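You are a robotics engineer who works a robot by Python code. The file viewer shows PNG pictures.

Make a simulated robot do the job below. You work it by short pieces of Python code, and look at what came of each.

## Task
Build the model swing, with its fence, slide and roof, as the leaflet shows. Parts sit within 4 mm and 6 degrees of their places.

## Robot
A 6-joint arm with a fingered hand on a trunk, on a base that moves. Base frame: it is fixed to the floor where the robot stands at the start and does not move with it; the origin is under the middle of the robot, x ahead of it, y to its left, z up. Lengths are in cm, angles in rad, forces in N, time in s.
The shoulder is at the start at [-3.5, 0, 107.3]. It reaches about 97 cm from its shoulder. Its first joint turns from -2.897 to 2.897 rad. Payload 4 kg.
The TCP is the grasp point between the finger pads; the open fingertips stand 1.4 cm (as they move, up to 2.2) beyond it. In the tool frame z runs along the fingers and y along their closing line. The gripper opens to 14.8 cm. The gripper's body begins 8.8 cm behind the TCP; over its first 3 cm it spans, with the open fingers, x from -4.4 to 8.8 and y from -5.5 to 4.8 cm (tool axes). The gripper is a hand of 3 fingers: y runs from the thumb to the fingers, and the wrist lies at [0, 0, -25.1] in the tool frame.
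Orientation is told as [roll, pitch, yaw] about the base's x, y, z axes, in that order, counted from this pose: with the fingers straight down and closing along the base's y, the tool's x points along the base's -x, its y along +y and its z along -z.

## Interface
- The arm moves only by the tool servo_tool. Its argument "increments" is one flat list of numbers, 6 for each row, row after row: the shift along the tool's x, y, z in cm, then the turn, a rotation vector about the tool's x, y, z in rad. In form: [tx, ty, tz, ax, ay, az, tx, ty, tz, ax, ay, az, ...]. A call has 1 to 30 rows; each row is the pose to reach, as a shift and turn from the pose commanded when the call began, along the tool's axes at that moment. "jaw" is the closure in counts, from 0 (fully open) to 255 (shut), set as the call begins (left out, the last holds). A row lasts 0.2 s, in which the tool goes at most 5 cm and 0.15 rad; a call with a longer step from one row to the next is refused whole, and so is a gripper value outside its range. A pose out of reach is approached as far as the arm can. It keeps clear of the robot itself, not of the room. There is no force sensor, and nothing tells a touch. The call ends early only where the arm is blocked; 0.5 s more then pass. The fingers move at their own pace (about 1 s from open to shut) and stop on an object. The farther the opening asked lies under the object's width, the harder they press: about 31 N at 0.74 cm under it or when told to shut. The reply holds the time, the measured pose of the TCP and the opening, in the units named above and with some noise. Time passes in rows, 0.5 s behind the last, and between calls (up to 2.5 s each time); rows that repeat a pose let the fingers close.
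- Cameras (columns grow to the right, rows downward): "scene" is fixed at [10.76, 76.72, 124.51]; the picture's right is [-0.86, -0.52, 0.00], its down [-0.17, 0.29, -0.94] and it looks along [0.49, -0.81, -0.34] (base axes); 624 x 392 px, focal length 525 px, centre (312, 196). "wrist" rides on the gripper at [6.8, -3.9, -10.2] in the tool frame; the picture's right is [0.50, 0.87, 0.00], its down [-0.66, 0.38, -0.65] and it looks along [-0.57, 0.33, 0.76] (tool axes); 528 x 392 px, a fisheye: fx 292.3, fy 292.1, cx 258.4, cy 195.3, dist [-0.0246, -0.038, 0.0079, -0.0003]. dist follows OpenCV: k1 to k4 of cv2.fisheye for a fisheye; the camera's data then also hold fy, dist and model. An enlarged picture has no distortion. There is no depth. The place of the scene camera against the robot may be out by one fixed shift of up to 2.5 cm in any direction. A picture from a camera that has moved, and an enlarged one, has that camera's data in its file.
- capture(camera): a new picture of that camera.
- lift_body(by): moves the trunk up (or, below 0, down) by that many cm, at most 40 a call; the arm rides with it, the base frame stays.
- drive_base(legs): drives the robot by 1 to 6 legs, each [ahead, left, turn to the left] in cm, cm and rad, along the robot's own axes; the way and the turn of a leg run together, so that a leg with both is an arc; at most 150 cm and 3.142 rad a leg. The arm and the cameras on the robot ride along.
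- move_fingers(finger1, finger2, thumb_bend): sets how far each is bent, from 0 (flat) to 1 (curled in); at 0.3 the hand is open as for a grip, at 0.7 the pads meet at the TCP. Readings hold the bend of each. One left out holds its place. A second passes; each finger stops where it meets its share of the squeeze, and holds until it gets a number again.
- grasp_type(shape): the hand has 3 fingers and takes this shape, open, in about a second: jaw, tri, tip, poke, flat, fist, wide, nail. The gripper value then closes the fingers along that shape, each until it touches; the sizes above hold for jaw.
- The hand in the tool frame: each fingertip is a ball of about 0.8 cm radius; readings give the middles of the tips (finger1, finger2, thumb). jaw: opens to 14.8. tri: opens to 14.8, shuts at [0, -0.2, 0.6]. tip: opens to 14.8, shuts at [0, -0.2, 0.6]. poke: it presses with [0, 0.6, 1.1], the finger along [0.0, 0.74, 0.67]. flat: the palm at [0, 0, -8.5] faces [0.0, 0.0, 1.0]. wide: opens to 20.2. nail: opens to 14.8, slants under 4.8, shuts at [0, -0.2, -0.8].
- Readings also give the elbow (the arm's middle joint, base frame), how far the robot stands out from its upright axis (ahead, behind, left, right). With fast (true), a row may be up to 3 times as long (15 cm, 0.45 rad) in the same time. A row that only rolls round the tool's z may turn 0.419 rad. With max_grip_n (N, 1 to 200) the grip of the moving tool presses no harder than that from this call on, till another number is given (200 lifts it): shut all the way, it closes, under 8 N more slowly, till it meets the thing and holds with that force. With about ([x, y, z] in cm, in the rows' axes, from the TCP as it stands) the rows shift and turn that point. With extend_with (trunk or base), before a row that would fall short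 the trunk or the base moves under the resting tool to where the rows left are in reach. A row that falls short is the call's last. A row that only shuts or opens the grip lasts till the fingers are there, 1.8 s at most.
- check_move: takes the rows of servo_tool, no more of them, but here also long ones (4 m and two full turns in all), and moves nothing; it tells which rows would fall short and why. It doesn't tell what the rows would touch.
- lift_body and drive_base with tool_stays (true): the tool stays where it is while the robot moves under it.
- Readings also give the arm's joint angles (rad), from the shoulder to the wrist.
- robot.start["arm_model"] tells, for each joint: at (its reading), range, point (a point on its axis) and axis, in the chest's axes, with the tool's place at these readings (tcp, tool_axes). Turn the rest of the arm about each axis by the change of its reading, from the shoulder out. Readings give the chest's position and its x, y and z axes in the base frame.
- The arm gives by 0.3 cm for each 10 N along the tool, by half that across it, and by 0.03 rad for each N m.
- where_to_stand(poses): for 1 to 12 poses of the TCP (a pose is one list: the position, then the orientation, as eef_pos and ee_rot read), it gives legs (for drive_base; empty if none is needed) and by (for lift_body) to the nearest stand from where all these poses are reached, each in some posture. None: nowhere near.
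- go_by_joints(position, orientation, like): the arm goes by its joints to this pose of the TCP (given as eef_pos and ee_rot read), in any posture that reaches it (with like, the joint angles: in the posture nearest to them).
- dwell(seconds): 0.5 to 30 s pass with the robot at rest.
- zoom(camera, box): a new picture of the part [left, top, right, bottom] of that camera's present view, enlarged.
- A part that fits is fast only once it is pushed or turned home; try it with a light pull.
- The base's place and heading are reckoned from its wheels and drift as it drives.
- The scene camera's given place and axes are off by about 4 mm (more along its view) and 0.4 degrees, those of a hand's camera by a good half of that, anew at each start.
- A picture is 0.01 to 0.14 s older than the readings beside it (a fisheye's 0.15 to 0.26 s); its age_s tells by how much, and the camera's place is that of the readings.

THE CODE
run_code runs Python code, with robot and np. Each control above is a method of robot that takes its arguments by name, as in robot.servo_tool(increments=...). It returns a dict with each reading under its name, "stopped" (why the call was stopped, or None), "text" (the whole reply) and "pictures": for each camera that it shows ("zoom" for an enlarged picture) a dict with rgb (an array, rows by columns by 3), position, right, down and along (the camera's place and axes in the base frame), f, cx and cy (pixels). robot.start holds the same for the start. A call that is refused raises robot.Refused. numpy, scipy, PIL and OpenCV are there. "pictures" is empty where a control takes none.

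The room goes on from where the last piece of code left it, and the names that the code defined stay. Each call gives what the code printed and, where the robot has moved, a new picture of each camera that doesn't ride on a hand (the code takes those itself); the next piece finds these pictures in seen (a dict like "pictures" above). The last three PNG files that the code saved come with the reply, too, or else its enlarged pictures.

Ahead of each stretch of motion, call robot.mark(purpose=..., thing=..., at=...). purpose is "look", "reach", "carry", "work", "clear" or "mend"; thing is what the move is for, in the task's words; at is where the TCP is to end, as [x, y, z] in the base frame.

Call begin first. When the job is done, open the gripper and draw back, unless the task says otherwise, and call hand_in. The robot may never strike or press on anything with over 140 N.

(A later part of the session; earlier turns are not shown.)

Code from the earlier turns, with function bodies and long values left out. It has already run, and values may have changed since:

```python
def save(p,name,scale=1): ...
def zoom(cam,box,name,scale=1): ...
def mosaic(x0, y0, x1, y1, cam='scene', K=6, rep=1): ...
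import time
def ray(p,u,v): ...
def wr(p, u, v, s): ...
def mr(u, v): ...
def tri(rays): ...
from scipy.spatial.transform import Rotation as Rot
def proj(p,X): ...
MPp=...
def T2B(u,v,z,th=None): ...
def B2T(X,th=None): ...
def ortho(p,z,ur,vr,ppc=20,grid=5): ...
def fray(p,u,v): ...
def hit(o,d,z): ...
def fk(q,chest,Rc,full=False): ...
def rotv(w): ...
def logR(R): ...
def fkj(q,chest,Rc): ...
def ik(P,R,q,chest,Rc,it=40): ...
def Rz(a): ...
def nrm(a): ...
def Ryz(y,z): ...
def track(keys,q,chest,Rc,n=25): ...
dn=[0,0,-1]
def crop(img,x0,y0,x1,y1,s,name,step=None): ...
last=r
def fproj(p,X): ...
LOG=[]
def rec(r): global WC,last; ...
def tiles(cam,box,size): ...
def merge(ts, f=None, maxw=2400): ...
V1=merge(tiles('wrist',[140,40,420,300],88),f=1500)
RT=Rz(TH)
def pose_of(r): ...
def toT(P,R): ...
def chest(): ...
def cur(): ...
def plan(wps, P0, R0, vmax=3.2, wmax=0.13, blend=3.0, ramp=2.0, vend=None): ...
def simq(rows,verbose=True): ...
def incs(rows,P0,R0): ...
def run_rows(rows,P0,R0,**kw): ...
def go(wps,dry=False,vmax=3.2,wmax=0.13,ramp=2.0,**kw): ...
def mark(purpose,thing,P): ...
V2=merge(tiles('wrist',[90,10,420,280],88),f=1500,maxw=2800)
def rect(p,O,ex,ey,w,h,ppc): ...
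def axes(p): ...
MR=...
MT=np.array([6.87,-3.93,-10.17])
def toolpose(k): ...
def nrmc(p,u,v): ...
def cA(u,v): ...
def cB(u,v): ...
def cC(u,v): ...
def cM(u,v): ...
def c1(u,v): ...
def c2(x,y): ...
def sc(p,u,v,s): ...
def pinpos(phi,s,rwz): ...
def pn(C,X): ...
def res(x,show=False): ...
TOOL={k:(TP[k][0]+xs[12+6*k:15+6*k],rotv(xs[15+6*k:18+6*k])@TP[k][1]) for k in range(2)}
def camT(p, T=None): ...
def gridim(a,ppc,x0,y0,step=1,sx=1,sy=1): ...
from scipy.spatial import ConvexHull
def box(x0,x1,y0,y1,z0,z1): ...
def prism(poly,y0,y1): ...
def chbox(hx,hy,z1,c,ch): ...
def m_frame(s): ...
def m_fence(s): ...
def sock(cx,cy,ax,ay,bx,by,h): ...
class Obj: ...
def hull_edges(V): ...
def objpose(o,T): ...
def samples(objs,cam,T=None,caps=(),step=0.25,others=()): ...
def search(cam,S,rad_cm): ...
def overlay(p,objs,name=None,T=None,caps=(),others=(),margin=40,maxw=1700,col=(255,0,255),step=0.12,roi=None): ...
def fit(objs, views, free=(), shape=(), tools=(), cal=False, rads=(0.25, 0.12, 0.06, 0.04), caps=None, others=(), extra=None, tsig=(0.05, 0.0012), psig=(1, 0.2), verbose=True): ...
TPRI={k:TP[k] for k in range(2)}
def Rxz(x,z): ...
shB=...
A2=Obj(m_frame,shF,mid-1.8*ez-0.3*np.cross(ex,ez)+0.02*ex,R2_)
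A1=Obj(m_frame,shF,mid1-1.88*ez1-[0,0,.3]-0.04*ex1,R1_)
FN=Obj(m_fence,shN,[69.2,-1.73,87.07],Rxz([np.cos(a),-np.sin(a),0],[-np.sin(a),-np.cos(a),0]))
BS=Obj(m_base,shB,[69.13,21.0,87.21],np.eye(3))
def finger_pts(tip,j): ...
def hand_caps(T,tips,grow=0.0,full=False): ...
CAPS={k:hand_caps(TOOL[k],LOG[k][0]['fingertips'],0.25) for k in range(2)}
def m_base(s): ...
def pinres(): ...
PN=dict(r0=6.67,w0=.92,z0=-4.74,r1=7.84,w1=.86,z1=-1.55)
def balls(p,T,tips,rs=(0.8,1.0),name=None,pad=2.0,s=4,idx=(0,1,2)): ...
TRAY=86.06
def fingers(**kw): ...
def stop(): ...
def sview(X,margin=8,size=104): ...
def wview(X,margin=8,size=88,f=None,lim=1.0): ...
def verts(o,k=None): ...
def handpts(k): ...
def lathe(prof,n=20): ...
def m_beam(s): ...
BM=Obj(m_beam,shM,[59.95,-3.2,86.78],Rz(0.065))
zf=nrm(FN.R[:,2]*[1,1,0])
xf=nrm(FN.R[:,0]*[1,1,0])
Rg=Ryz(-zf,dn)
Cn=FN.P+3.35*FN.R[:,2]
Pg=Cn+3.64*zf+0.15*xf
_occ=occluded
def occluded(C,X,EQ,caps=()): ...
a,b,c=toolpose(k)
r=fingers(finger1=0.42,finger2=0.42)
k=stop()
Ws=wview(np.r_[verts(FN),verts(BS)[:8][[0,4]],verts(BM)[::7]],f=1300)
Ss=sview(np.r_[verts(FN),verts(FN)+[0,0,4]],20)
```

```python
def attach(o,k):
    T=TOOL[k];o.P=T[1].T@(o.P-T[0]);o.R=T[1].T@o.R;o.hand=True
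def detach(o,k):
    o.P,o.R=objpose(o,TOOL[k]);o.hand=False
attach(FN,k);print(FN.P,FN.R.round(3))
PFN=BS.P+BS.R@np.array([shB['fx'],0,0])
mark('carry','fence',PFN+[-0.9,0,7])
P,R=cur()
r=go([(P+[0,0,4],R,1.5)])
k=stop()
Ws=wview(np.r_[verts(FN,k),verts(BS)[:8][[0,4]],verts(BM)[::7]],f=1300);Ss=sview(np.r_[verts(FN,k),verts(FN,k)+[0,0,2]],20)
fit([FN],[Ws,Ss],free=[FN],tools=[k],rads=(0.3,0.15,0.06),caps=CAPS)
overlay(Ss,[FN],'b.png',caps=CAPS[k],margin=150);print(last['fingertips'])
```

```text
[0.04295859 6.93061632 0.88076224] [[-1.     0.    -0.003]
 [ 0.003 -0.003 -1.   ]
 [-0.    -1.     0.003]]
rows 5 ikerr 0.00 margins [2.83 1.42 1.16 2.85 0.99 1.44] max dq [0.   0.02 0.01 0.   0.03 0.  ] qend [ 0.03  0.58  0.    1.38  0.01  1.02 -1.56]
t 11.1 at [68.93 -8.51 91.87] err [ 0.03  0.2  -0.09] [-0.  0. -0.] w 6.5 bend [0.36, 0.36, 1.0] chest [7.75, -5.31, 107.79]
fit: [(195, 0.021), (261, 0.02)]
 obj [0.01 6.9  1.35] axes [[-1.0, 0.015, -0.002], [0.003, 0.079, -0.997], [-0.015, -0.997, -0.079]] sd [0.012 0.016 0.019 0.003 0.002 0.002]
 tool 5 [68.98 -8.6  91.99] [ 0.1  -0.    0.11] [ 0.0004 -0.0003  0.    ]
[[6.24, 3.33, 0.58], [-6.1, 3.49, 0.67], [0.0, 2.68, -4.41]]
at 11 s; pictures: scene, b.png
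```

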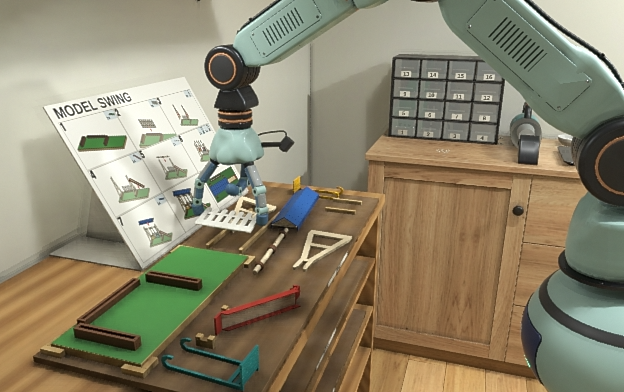

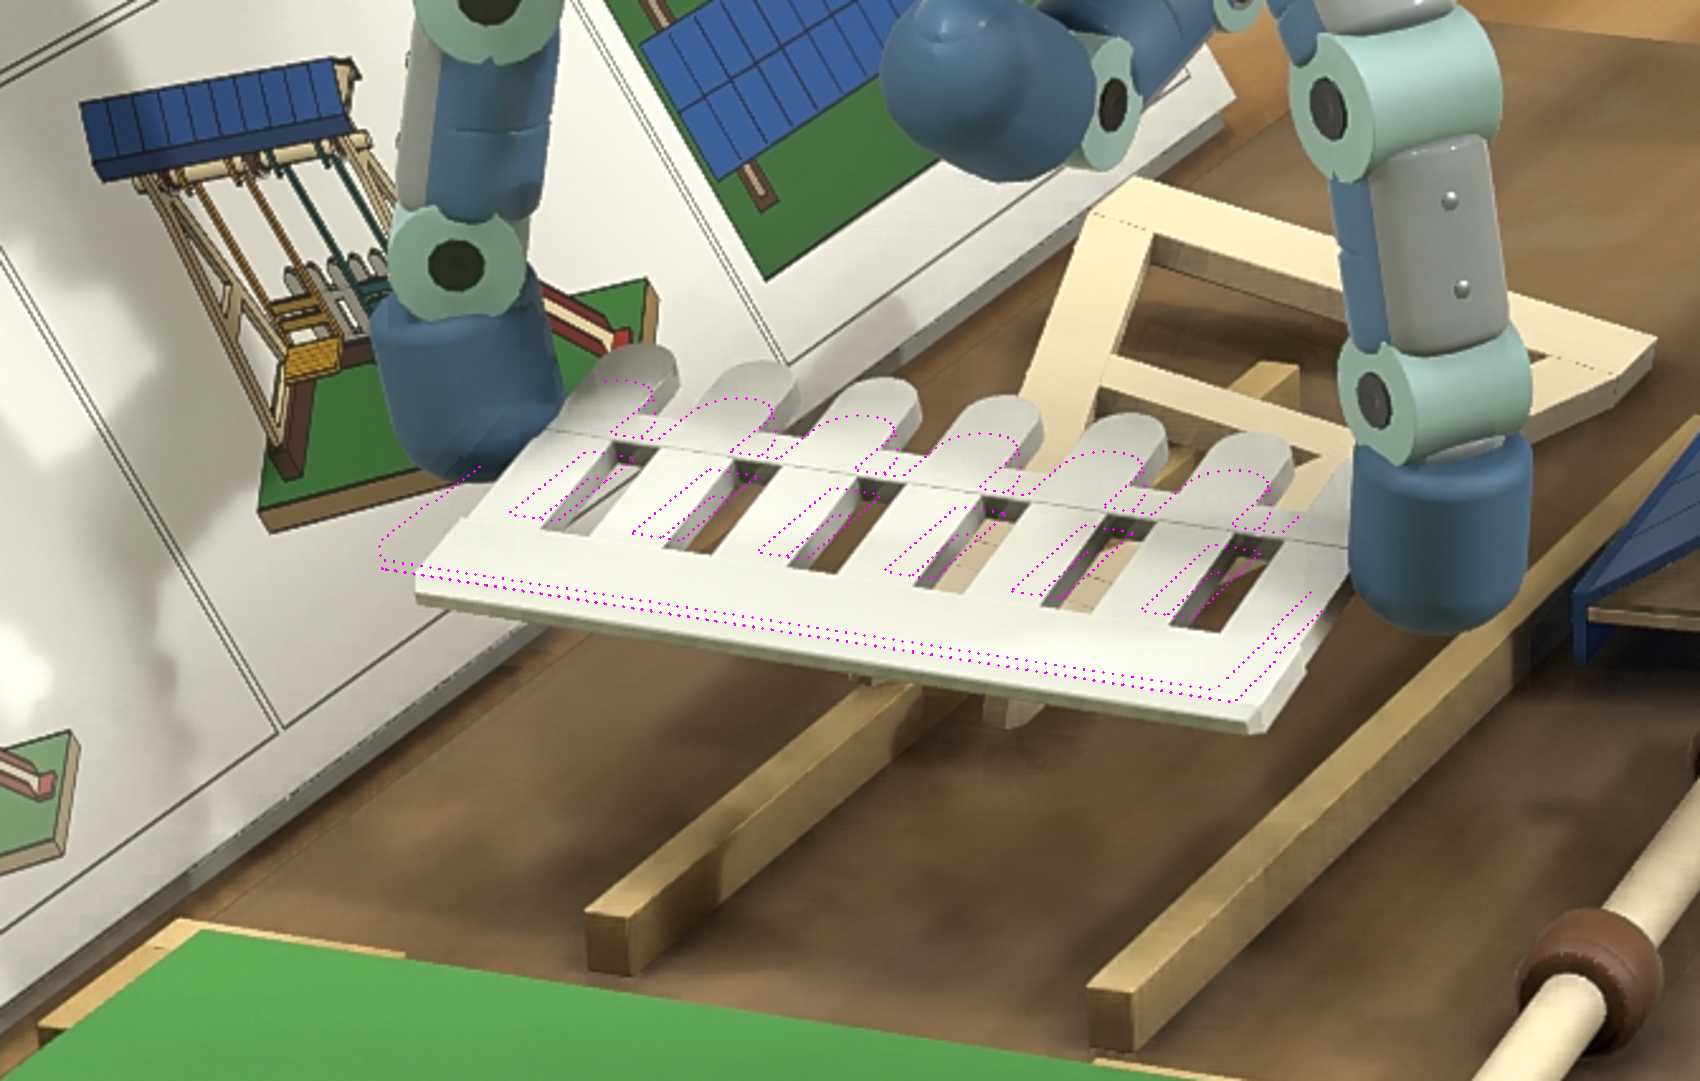

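```python
def reinit(o,P,R,piv,ax,ang):
    Q=rotv(np.array(ax,float)*ang);o.P=piv+Q@(P-piv);o.R=Q@R
P0f=np.array([0.04,6.93,0.88]);R0f=np.array([[-1,0,0],[0,0,-1],[0,-1,0.]])
k=stop();TOOL[k]=TPRI[k]
Ws=wview(np.r_[verts(FN,k),verts(FN,k)-[0,0,2],verts(BS)[:8][[0,4]],verts(BM)[::7]],f=1300);Ss=sview(np.r_[verts(FN,k),verts(FN,k)+[0,0,2]],20)
reinit(FN,P0f,R0f,np.array([0,3.5,0.8]),[1,0,0],0.36)
fit([FN,BS],[Ws,(Ss,[FN])],free=[FN],tools=[k],rads=(0.4,0.25,0.15,0.06),caps=CAPS)
for tp in last['fingertips']: print((FN.R.T@(np.array(tp)-FN.P)).round(2))
overlay(Ss,[FN],'b.png',caps=CAPS[k],margin=150);overlay(Ws,[FN],'a.png',caps=CAPS[k],margin=150)
```

```text
fit: [(430, 0.012), (375, 0.006)]
 obj [0.03 6.62 1.77] axes [[-1.0, 0.01, -0.002], [0.004, 0.279, -0.96], [-0.01, -0.96, -0.279]] sd [0.007 0.012 0.014 0.002 0.001 0.001]
 tool 5 [68.89 -8.81 91.82] [ 0.   -0.21 -0.06] [0.0029 0.0015 0.0016]
[-6.24  0.25  3.43]
[6.1  0.15 3.37]
[-0.    4.83  5.51]
at 11 s; pictures: b.png, a.png
```

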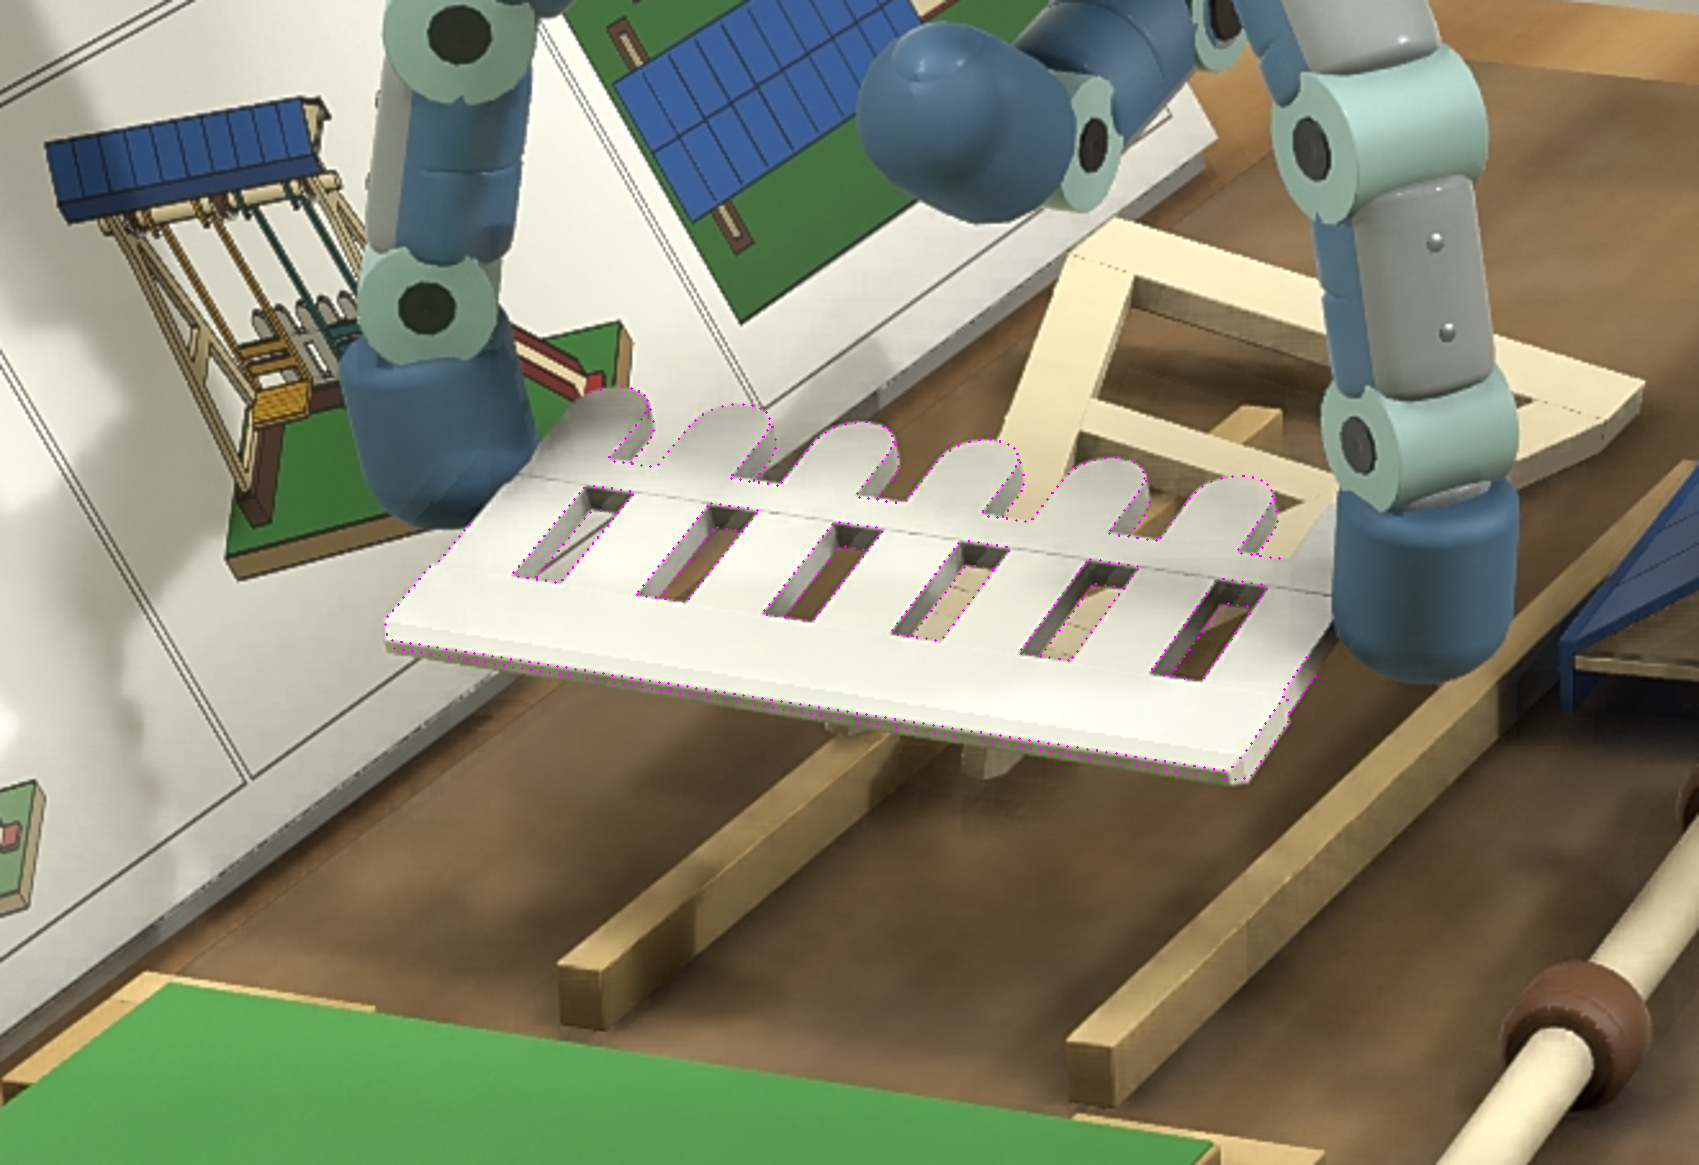

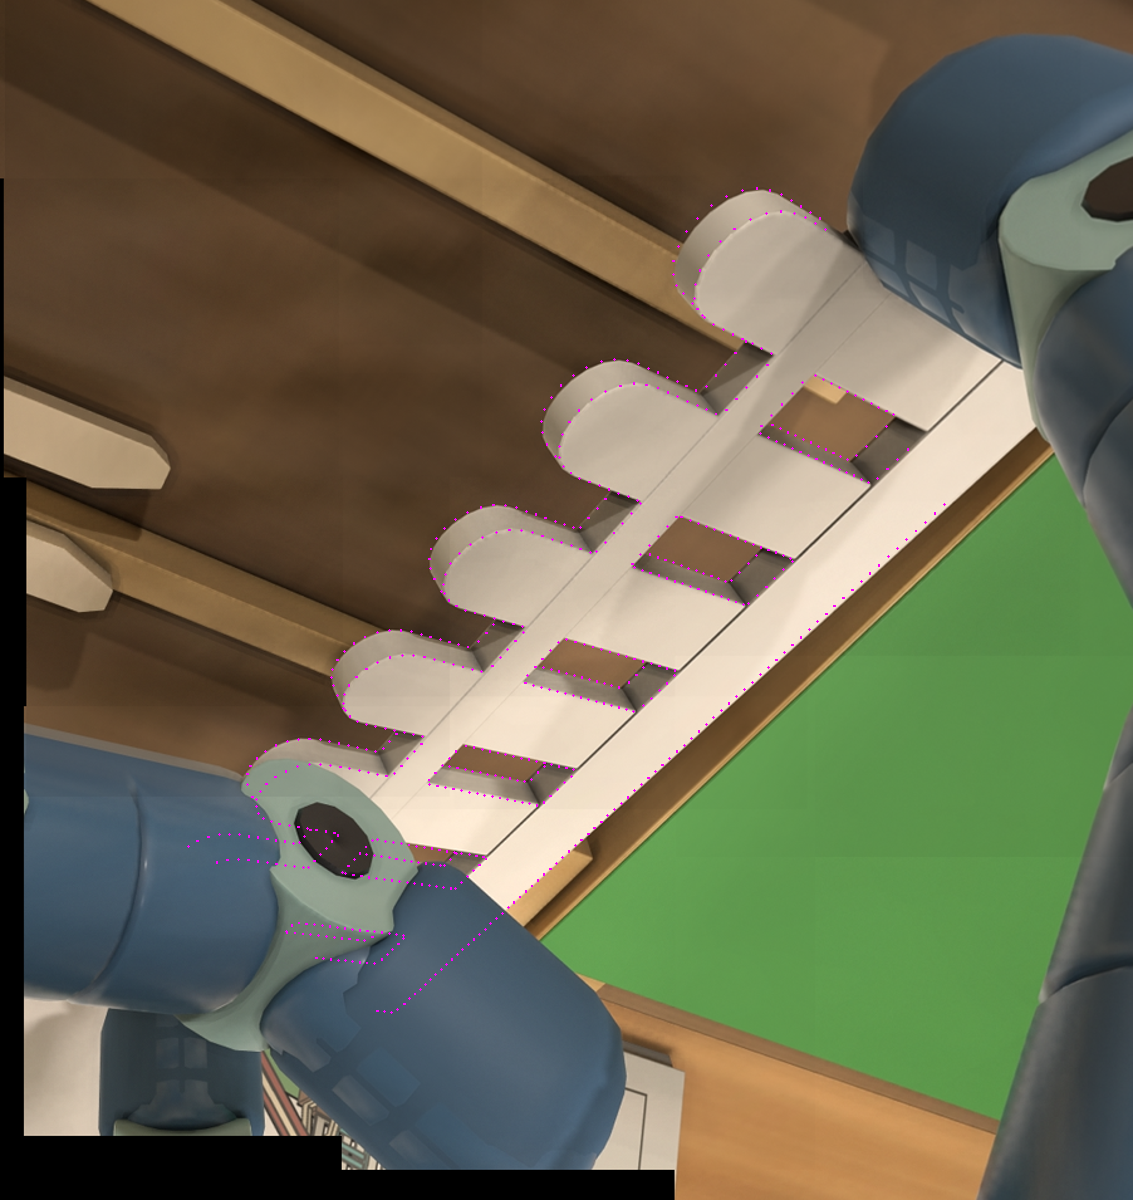

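```python
def planes(V): return np.unique(ConvexHull(V).equations.round(6),axis=0)
OBS={'tray':[box(47.3,75.9,-34.2,34.2,84,TRAY)],'table':[box(46,96,-38.5,42,60,84.9)],'plate':[box(62.5,75.6,1.05,31.1,86,87.21)],
'leaflet':[np.array([[78.2+d+h*.577,v,85+h] for d in(0,.5) for v in(-34.5,8.3) for h in(0,28)])],
'roof':[box(58.3,65.7,-32.5,-13,86,88.85)],'teal':[box(49.5,61,27.3,31.8,86,88),box(49.5,50.5,27.3,31.8,86,89.5)],'yellow':[box(55.5,66.8,-34,-30,86,88),box(65.8,66.8,-34,-30,86,89.5)],
'slide':[np.array([[u,v,z] for u,v in((57.5,22.8),(57.5,21),(52.3,9),(50.5,10),(49,13),(56,21.5)) for z in(86,88.75)])],'vblocks':[box(56.2,58.8,24.3,25.6,86,87.7),box(56.2,58.8,17,18.3,86,87.7)],
'rails':[box(71.5,72.2,-20.5,-1.5,86,86.9),box(64.9,65.6,-20.5,-1.5,86,86.9)]}
def obj_pieces(o,T=None): P,R=objpose(o,T);return [V@R.T+P for V in o.fn(o.sh)]
def clear(rows,tips,objs={},held=None,skip=(),thr=2.0,arm=True):
    EQ={n:[planes(V) for V in Vs] for n,Vs in OBS.items() if n not in skip}
    for n,o in objs.items(): EQ[n]=[planes(V) for V in obj_pieces(o)]
    best={};qs=simq(rows,False)[0][1:];c,Rc=chest()
    for i,(T,q) in enumerate(zip(rows,qs)):
        caps=hand_caps(T,tips,0,True);pts=[];rad=[];lab=[]
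        for j,(A,B,r) in enumerate(caps):
            if j<9 and j%3==2: r=0.8
            for s in np.linspace(0,1,5): pts.append(A+s*(B-A));rad.append(r);lab.append('f%d.%d'%(j//3,j%3) if j<9 else 'wristlink' if j==9 else 'cam' if j==len(caps)-1 else 'palm')
        if arm:
            J=fkj(q,c,Rc)[3]
            for s in np.linspace(0,1,8): pts.append(J[5]+s*(J[4]-J[5]));rad.append(5.);lab.append('forearm')
        if held is not None:
            for V in obj_pieces(held,T):
                for X in np.r_[V,(V+np.roll(V,1,0))/2,(V+np.roll(V,2,0))/2]: pts.append(X);rad.append(0);lab.append('held')
        pts=np.array(pts);rad=np.array(rad);lab=np.array(lab)
        for n,eqs in EQ.items():
            d=np.min([(pts@e[:,:3].T+e[:,3]).max(1) for e in eqs],0)-rad
            for kind,msk in (('hand',lab!='held'),('held',lab=='held')):
                if msk.any():
                    j=np.where(msk)[0][d[msk].argmin()]
                    if d[j]<best.get((n,kind),(thr,))[0]: best[(n,kind)]=(round(float(d[j]),2),i,str(lab[j]))
    print('clearance:',best)
def tool_for(o,P,R): Rt=R@o.R.T;return P-Rt@o.P,Rt
RFN=BS.R@np.array([[0,1,0],[-1,0,0],[0,0,1.]]).T
print(RFN.T, np.linalg.det(RFN))
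Pt,Rt=tool_for(FN,PFN+[0,0,3.0],RFN);print(Pt,Rt.T)
P,R=cur()
w=logR(Rt@R.T)
wps=[(P+[0,2,4],rotv(.1*w)@R),(Pt+[-1,-3,4.5],rotv(.93*w)@R),(Pt,Rt,2.0)]
rows=go(wps,dry=True)
clear(rows,last['fingertips'],dict(BS=BS,A2=A2,BM=BM,A1=A1),FN,thr=4)
print(robot.check_move(increments=incs(rows,P,R))['text'])
```

```text
[[-0.0008238   0.9999989  -0.00123652]
 [-0.99999895 -0.00082528 -0.00119373]
 [-0.00119475  0.00123553  0.99999852]] 1.0000000000000002
[74.52794613 21.05769007 97.06287366] [[-0.00361201 -0.99995821 -0.00839782]
 [-0.27775559  0.00907066 -0.96060895]
 [ 0.96064498 -0.00113719 -0.27777675]]
rows 19 ikerr 0.00 margins [2.26 1.44 0.7  0.5  1.   1.45] max dq [0.06 0.05 0.05 0.19 0.07 0.12] qend [-0.6   0.62  0.    1.83 -2.36  0.92 -0.46]
clearance: {('plate', 'held'): (3.0, 18, 'held'), ('rails', 'held'): (3.52, 0, 'held'), ('BS', 'held'): (1.6, 18, 'held'), ('A2', 'held'): (3.62, 0, 'held'), ('BM', 'hand'): (3.96, 0, 'f0.2')}
every row is in reach
fingertips at the last pose, as now bent (base frame): [[68.7, 31.3, 93.7], [65.9, 43.3, 93.7], [62.8, 36.3, 95.9]]
at 11 s; pictures: scene
```

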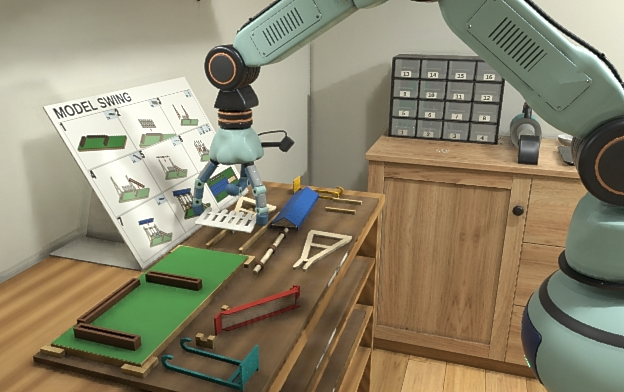

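```python
r=go(wps)
print(last['fingertips'])
k=stop()
def sockpts(which): 
    V=verts(BS);return V[8:40] if which=='R' else V[40:72] if which=='L' else V[72:]
Ws=wview(np.r_[verts(FN,k),sockpts('F'),sockpts('R')],f=1300);Ss=sview(np.r_[verts(FN,k),sockpts('F')],12)
overlay(Ss,[FN,BS],'b.png',caps=CAPS[k],margin=150);overlay(Ws,[FN,BS],'a.png',caps=CAPS[k],margin=150)
```

```text
rows 19 ikerr 0.00 margins [2.26 1.44 0.7  0.5  1.   1.45] max dq [0.06 0.05 0.05 0.19 0.07 0.12] qend [-0.6   0.62  0.    1.83 -2.36  0.92 -0.46]
t 15.6 at [74.33 21.03 97.19] err [-0.2  -0.02  0.13] [ 0.002 -0.001  0.004] w 6.49 bend [0.36, 0.36, 1.0] chest [7.76, -5.31, 107.79]
[[6.2, 3.57, 0.56], [-6.1, 3.49, 0.67], [0.0, 2.68, -4.41]]
at 16 s; pictures: scene, b.png, a.png
```

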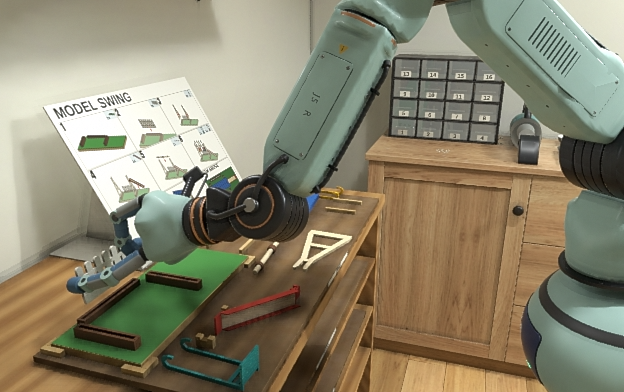

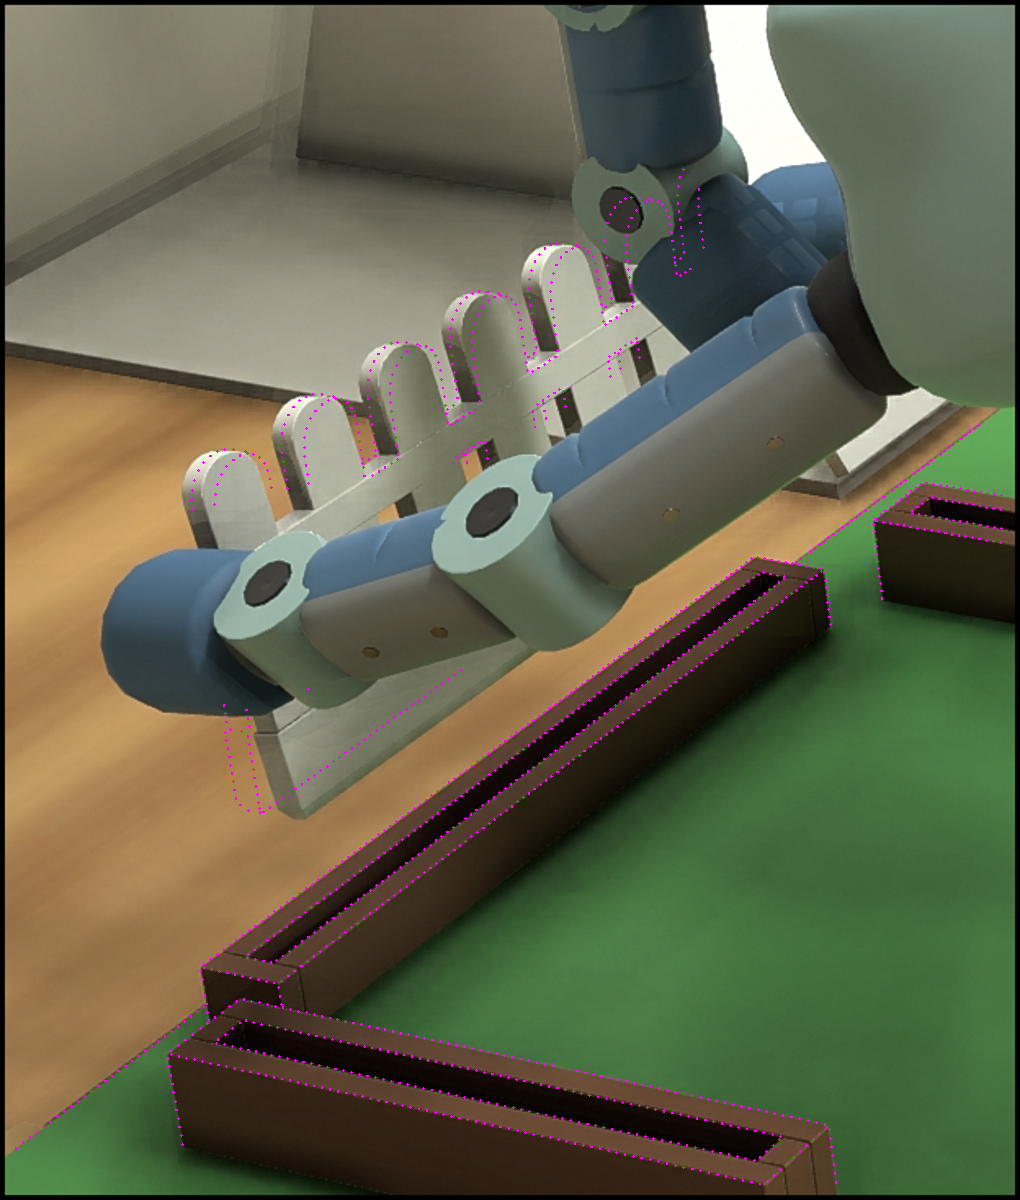

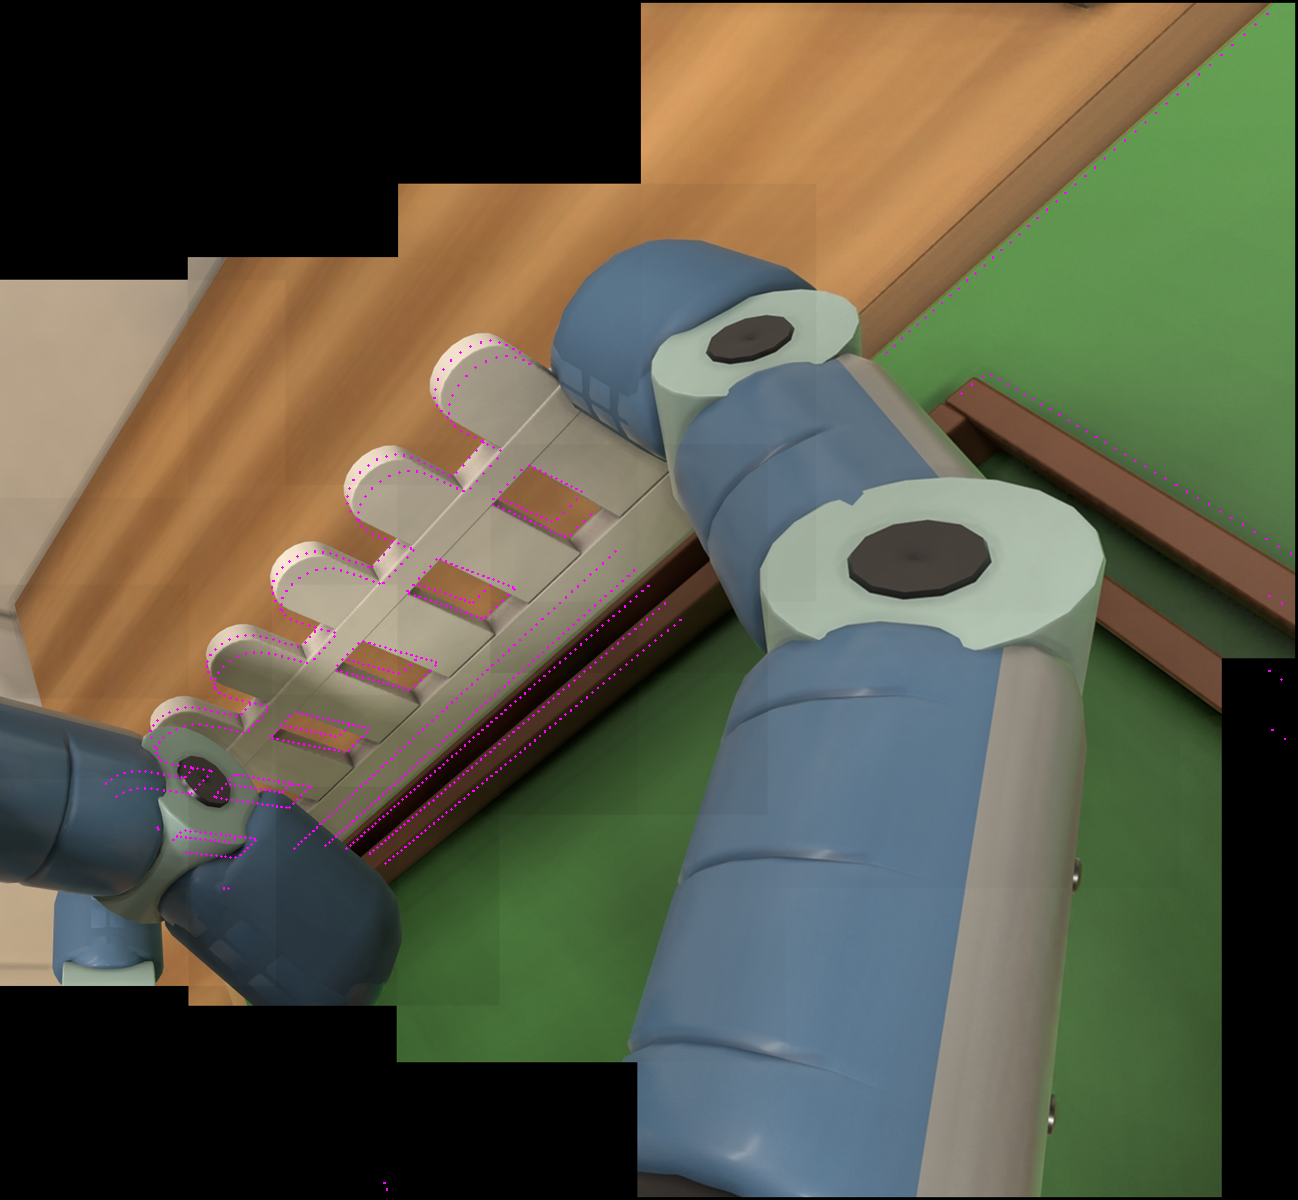

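```python
reinit(FN,FN.P.copy(),FN.R.copy(),np.array([0,3.5,0.7]),[1,0,0],-0.17)
Ws=wview(np.r_[verts(FN,k),sockpts('F'),sockpts('R'),verts(BS)[:8]],f=1100,lim=1.1)
fit([FN,BS],[Ws,(Ss,[FN])],free=[FN],tools=[k],rads=(0.4,0.25,0.15,0.06),caps=CAPS,tsig=(0.2,0.004))
for tp in last['fingertips']: print((FN.R.T@(np.array(tp)-FN.P)).round(2))
def rel(o,P,R,k):
    p,r_=objpose(o,TOOL[k]);print('offset',(p-P).round(3),'rot(deg)',np.degrees(logR(r_@R.T)).round(2));return p,r_
rel(FN,PFN,RFN,k)
overlay(Ss,[FN,BS],'b.png',caps=CAPS[k],margin=150);overlay(Ws,[FN,BS],'a.png',caps=CAPS[k],margin=150)
```

```text
fit: [(503, 0.009), (159, 0.009)]
 obj [0.06 6.74 1.15] axes [[-1.0, 0.01, 0.009], [-0.008, 0.095, -0.995], [-0.011, -0.995, -0.095]] sd [0.009 0.008 0.01  0.003 0.002 0.001]
 tool 6 [74.43 20.92 97.1 ] [ 0.08 -0.14 -0.11] [0.0033 0.0114 0.004 ]
[-6.17  0.24  3.14]
[6.13 0.22 3.35]
[-0.03  5.15  4.57]
offset [-0.8   -0.15   3.105] rot(deg) [ 0.06 11.36 -0.17]
at 16 s; pictures: b.png, a.png
```

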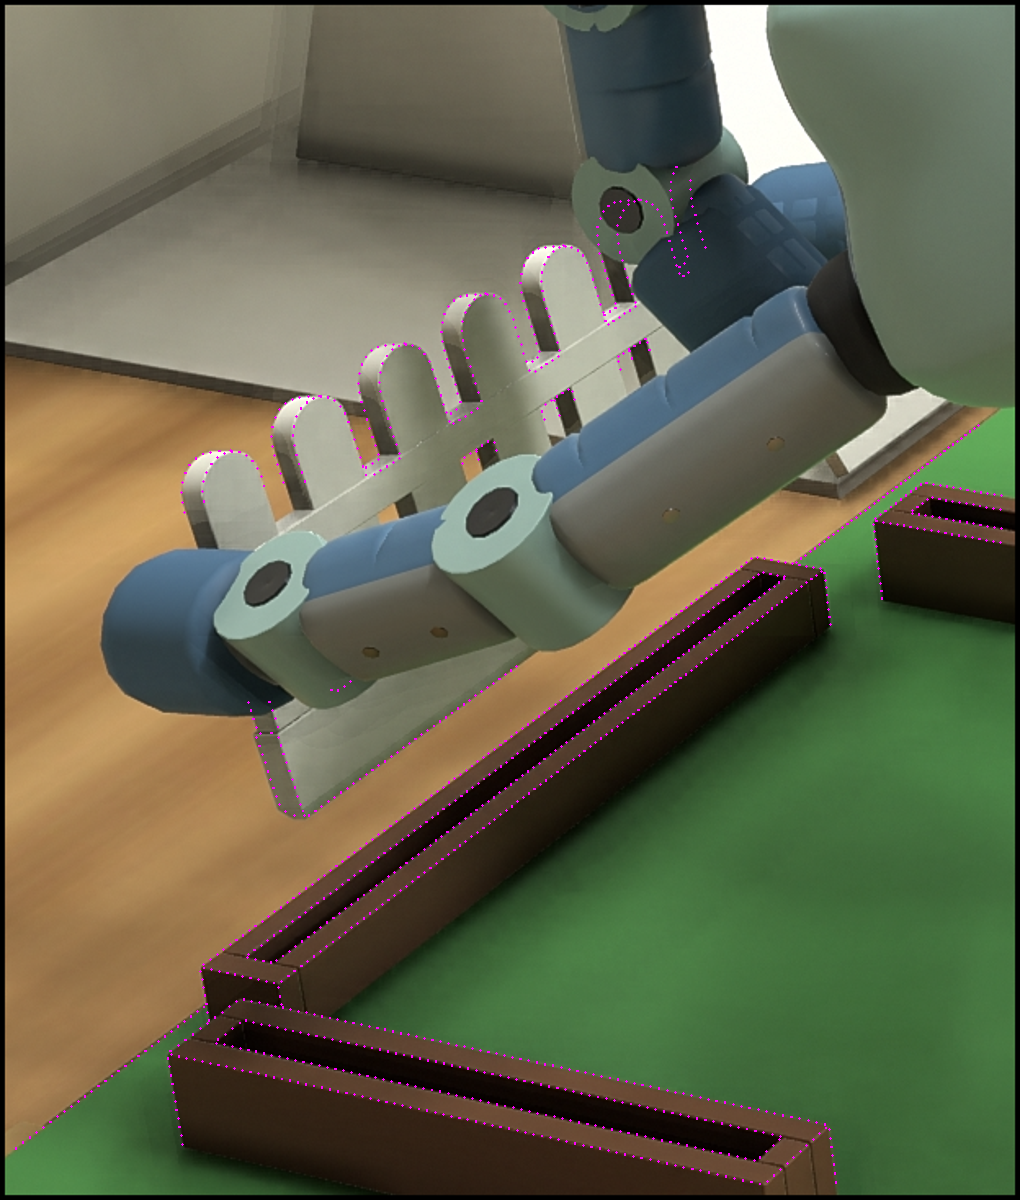

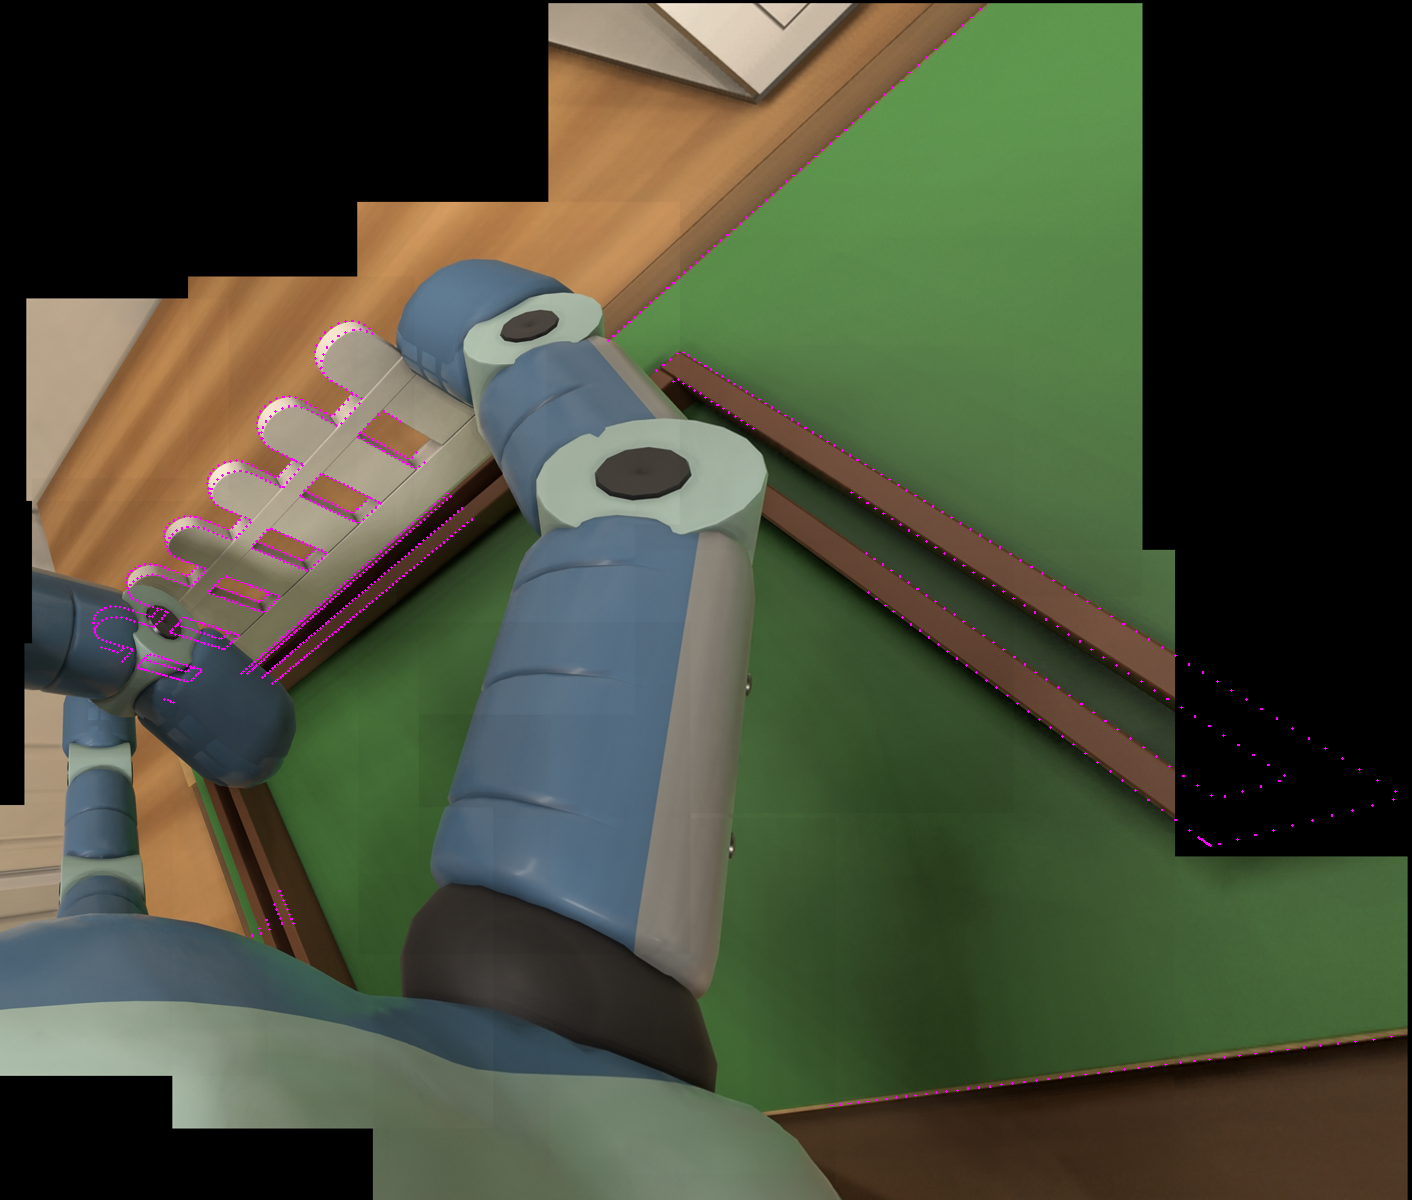

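```python
a,b,c=toolpose(k);print([((x[0]-TOOL[k][0]).round(2),logR(x[1]@TOOL[k][1].T).round(4)) for x in (a,b,c)])
for kk in range(len(LOG)):
    a,b,c=toolpose(kk);print(kk,(a[0]-b[0]).round(2),logR(a[1]@b[1].T).round(4),(c[0]-b[0]).round(2),logR(c[1]@b[1].T).round(4),LOG[kk][0]['chest position'])
V6,S6=Ws,Ss
for kk in (0,1):
    a,b,c=toolpose(kk);TPRI[kk]=((a[0]+b[0]+c[0]+np.array([0,0,0.1]))/3,Rot.from_matrix(np.array([a[1],b[1],c[1]])).mean().as_matrix())
t=time.time()
fit([BS,A1,A2,FN],[(MPp,[BS,A1,A2]),(V1,[BS,A1,A2]),(V2,[BS,A2]),(V6,[BS,FN]),(S6,[FN])],free=[BS,A1,A2,FN],shape=[(PN,k_) for k_ in PN],tools=[0,1,6],cal=True,rads=(0.06,0.05),caps=CAPS,extra=pinres,tsig=(0.05,0.0012))
print(time.time()-t)
```

```text
[(array([-0.1 ,  0.11,  0.09]), array([-0.002 , -0.0117, -0.0031])), (array([-0.08,  0.12,  0.11]), array([-0.003 , -0.0122, -0.0064])), (array([-0.06,  0.18,  0.04]), array([-0.0051, -0.0103, -0.0026]))]
0 [ 0.16 -0.01  0.02] [ 0.     -0.0022 -0.0009] [ 0.21 -0.02 -0.07] [ 0.0007 -0.0006  0.0007] [7.69, -5.29, 107.66]
1 [-0.   -0.05  0.  ] [-0.002   0.0004  0.    ] [ 0.05 -0.05 -0.03] [-0.002  -0.0014 -0.0011] [7.74, -5.31, 107.66]
2 [ 0.   -0.05  0.  ] [-0.0025 -0.0008 -0.0001] [-0.01  0.04 -0.07] [-0.0021  0.0004  0.0007] [7.76, -5.31, 107.79]
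3 [-0.    0.01 -0.02] [ 0.0016 -0.0012  0.0002] [ 0.08  0.1  -0.03] [ 0.0016 -0.0038 -0.0022] [7.76, -5.32, 107.79]
4 [-0.    0.01 -0.01] [ 0.0016 -0.001   0.0002] [ 0.03  0.1  -0.04] [ 0.0017 -0.0016 -0.0022] [7.76, -5.31, 107.79]
5 [ 0.06  0.13 -0.01] [0.0009 0.0003 0.0004] [-0.01  0.01 -0.08] [-0.0003 -0.0002 -0.0004] [7.75, -5.31, 107.79]
6 [-0.02 -0.01 -0.02] [0.001  0.0004 0.0032] [ 0.02  0.06 -0.07] [-0.0022  0.0018  0.0038] [7.76, -5.31, 107.79]
Traceback (most recent call last):
  File "code33", line 9, in <module>
    fit([BS,A1,A2,FN],[(MPp,[BS,A1,A2]),(V1,[BS,A1,A2]),(V2,[BS,A2]),(V6,[BS,FN]),(S6,[FN])],free=[BS,A1,A2,FN],shape=[(PN,k_) for k_ in PN],tools=[0,1,6],cal=True,rads=(0.06,0.05),caps=CAPS,extra=pinres,tsig=(0.05,0.0012))
    ~~~^^^^^^^^^^^^^^^^^^^^^^^^^^^^^^^^^^^^^^^^^^^^^^^^^^^^^^^^^^^^^^^^^^^^^^^^^^^^^^^^^^^^^^^^^^^^^^^^^^^^^^^^^^^^^^^^^^^^^^^^^^^^^^^^^^^^^^^^^^^^^^^^^^^^^^^^^^^^^^^^^^^^^^^^^^^^^^^^^^^^^^^^^^^^^^^^^^^^^^^^^^^^^^^^^^^^^^^^
  File "code20", line 108, in fit
    k=p.get('k',p.get('ks'));cam=camT(p);S=samples(ob,cam,TOOL.get(k),caps.get(k,()),others=[o for o in list(objs)+list(others) if o not in ob])
                                           ~~~~~~~^^^^^^^^^^^^^^^^^^^^^^^^^^^^^^^^^^^^^^^^^^^^^^^^^^^^^^^^^^^^^^^^^^^^^^^^^^^^^^^^^^^^^^^^^^^^^^
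  File "code20", line 48, in samples
    P,R=objpose(o,T);off=0
        ~~~~~~~^^^^^
  File "code20", line 44, in objpose
    def objpose(o,T): return (T[0]+T[1]@o.P,T[1]@o.R) if o.hand else (o.P,o.R)
                              ~^^^
TypeError: 'NoneType' object is not subscriptable
at 16 s; pictures: none, as the robot has not moved
```

```python
_samples=samples
def samples(objs,cam,T=None,caps=(),step=0.25,others=()):
    kk=cam.get('k',cam.get('ks'))
    return _samples(objs,cam,T,caps,step,[o for o in others if not o.hand or kk==len(LOG)-1])
def chest(k=-1): r_=LOG[k][0];return RT.T@np.array(r_['chest position']),RT.T@Rot.from_matrix(np.array(r_['chest axes']).T).as_matrix()
def toolpose(k):
    r_,w_=LOG[k];c,Rc=chest(k)
    P1,R1=toT(*pose_of(r_)); R2=RT.T@axes(w_)@MR.T; P2=RT.T@w_['position']-R2@MT
    P3,R3,_,_=fkj(np.array(r_['joint angles']),c,Rc)
    return (P1,R1),(P2,R2),(P3-[0,0,0.1],R3)
def prior(k):
    a,b,c=toolpose(k);return (a[0]*.35+b[0]*.45+(c[0]+[0,0,.14])*.2,Rot.from_matrix(np.array([a[1],b[1],c[1]])).mean([.4,.4,.2]).as_matrix())
for kk in range(len(LOG)):
    a,b,c=toolpose(kk);print(kk,(c[0]+[0,0,.1]-b[0]).round(2));TPRI[kk]=prior(kk)
t=time.time()
fit([BS,A1,A2,FN],[(MPp,[BS,A1,A2]),(V1,[BS,A1,A2]),(V2,[BS,A2]),(V6,[BS,FN]),(S6,[FN])],free=[BS,A1,A2,FN],shape=[(PN,k_) for k_ in PN],tools=[0,1,6],cal=True,rads=(0.06,0.05),caps=CAPS,extra=pinres,tsig=(0.04,0.001))
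print(time.time()-t)
```

```text
0 [ 0.16  0.01 -0.13]
1 [ 0.05 -0.05 -0.1 ]
2 [ 0.01  0.04 -0.02]
3 [0.09 0.09 0.02]
4 [0.04 0.1  0.  ]
5 [ 0.    0.01 -0.03]
6 [ 0.04  0.05 -0.03]
fit: [(1889, 0.005), (1443, 0.003), (611, 0.003), (494, 0.01), (161, 0.012)]
 obj [69.1  21.15 87.27] axes [[1.0, 0.002, 0.003], [-0.002, 1.0, -0.0], [-0.003, 0.0, 1.0]] sd [0.033 0.028 0.033 0.001 0.001 0.001]
 obj [ 52.64 -14.15  86.32] axes [[0.998, -0.068, 0.003], [0.003, -0.001, -1.0], [0.068, 0.998, -0.001]] sd [0.029 0.029 0.027 0.001 0.001 0.001]
 obj [ 71.6  -23.76  87.18] axes [[0.979, 0.032, 0.203], [0.204, -0.001, -0.979], [-0.032, 0.999, -0.007]] sd [0.033 0.028 0.034 0.001 0.001 0.001]
 obj [0.04 6.75 1.14] axes [[-1.0, 0.008, 0.006], [-0.005, 0.089, -0.996], [-0.009, -0.996, -0.089]] sd [0.011 0.011 0.019 0.003 0.002 0.002]
 shape {'r00': np.float64(6.648), 'w01': np.float64(0.874), 'z02': np.float64(-4.725), 'r13': np.float64(7.823), 'w14': np.float64(0.824), 'z15': np.float64(-1.549)}
 tool 0 [ 45.34 -32.06 110.47] [-0.   -0.02 -0.01] [ 0.001  -0.0021 -0.001 ]
 tool 1 [66.05 -9.95 98.96] [-0.03  0.08  0.03] [-0.0015  0.0013  0.0005]
 tool 6 [74.37 20.99 97.19] [ 0.03 -0.06 -0.01] [0.0005 0.001  0.0011]
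 cal [0.14 0.98 1.23] [-0.0038  0.0005  0.0035] [-0.35 -0.02  0.03] [-0.0043 -0.0016  0.0023]
13.495783805847168
at 16 s; pictures: none, as the robot has not moved
```

```python
def cur():
    k=stop();return TOOL[k]
def stop():
    k=len(LOG)-1
    if k not in TOOL: TOOL[k]=TPRI[k]=prior(k)
    CAPS[k]=hand_caps(TOOL[k],LOG[k][0]['fingertips'],0.2,True)
    return k
def run_rows(rows,P0,R0,**kw):
    i=0
    while i<len(rows):
        n=len(rows)-i; n=n if n<=30 else int(np.ceil(n/np.ceil(n/30)))
        ch=rows[i:i+n]
        r=robot.servo_tool(increments=incs(ch,P0,R0),**kw);kw={}
        P0,R0=ch[-1];i+=n
        if r['stopped']: print('STOPPED',r['stopped']);break
    rec(r)
    P,R=cur();print('t',r['t'],'at',P.round(2),'err',(P-rows[-1][0]).round(2),logR(R@rows[-1][1].T).round(3),'w',r['width'],'bend',r['bend'],'chest z',r['chest position'][2])
    return r
PFN=BS.P+BS.R@np.array([shB['fx'],0,0]);RFN=BS.R@np.array([[0,1,0],[-1,0,0],[0,0,1.]]).T
reinit(FN,FN.P.copy(),FN.R.copy(),np.array([0,3.5,0.65]),[1,0,0],-np.radians(2.3))
Pt,Rt=tool_for(FN,PFN+[0,0,1.4],rotv([0,np.radians(0.7),0])@RFN);print(Pt,Rt.T.round(3))
wps=[(Pt,Rt,1.0)]
rows=go(wps,dry=True,wmax=0.07)
Pe,Re=tool_for(FN,PFN,RFN)
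clear(rows+[(Pe,Re)],last['fingertips'],dict(BS=BS,A2=A2,BM=BM,A1=A1),FN,thr=3)
r=go(wps,wmax=0.07)
k=stop()
Ws=wview(np.r_[verts(FN,k),sockpts('F'),sockpts('R')],f=1200,lim=1.0);Ss=sview(np.r_[verts(FN,k),sockpts('F')],12)
fit([FN,BS],[Ws,(Ss,[FN])],free=[FN],tools=[k],rads=(0.25,0.15,0.06),caps=CAPS,tsig=(0.1,0.002))
rel(FN,PFN,RFN,k)
overlay(Ss,[FN,BS],'b.png',caps=CAPS[k],margin=150);overlay(Ws,[FN,BS],'a.png',caps=CAPS[k],margin=150)
```

```text
[73.79088177 21.13660309 95.50402994] [[ 0.007 -1.    -0.009]
 [-0.058  0.008 -0.998]
 [ 0.998  0.008 -0.058]]
rows 6 ikerr 0.00 margins [2.26 1.3  0.71 0.35 0.76 2.55] max dq [0.   0.04 0.01 0.04 0.09 0.04] qend [-0.6   0.76  0.    1.85 -2.52  1.25 -0.29]
clearance: {('BS', 'held'): (-0.0, 6, 'held'), ('plate', 'held'): (0.08, 6, 'held'), ('tray', 'held'): (1.23, 6, 'held'), ('BS', 'hand'): (0.91, 6, 'f0.1'), ('teal', 'hand'): (1.35, 6, 'forearm'), ('table', 'held'): (2.39, 6, 'held'), ('plate', 'hand'): (2.38, 6, 'f0.1'), ('slide', 'hand'): (1.49, 6, 'forearm'), ('vblocks', 'hand'): (2.44, 6, 'palm')}
rows 6 ikerr 0.00 margins [2.26 1.3  0.71 0.35 0.76 2.55] max dq [0.   0.04 0.01 0.04 0.09 0.04] qend [-0.6   0.76  0.    1.85 -2.52  1.25 -0.29]
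t 17.0 at [73.73 21.1  95.42] err [-0.06 -0.04 -0.08] [ 0.     0.004 -0.004] w 6.49 bend [0.36, 0.36, 1.0] chest z 107.79
fit: [(364, 0.009), (225, 0.009)]
 obj [0.05 6.8  0.99] axes [[-1.0, 0.012, 0.001], [-0.001, 0.045, -0.999], [-0.012, -0.999, -0.045]] sd [0.008 0.011 0.012 0.002 0.002 0.001]
 tool 7 [73.76 21.17 95.45] [0.03 0.07 0.03] [ 0.0019 -0.0017 -0.0002]
offset [-0.076  0.032  1.322] rot(deg) [-0.01  1.05  0.03]
at 17 s; pictures: scene, b.png, a.png
```

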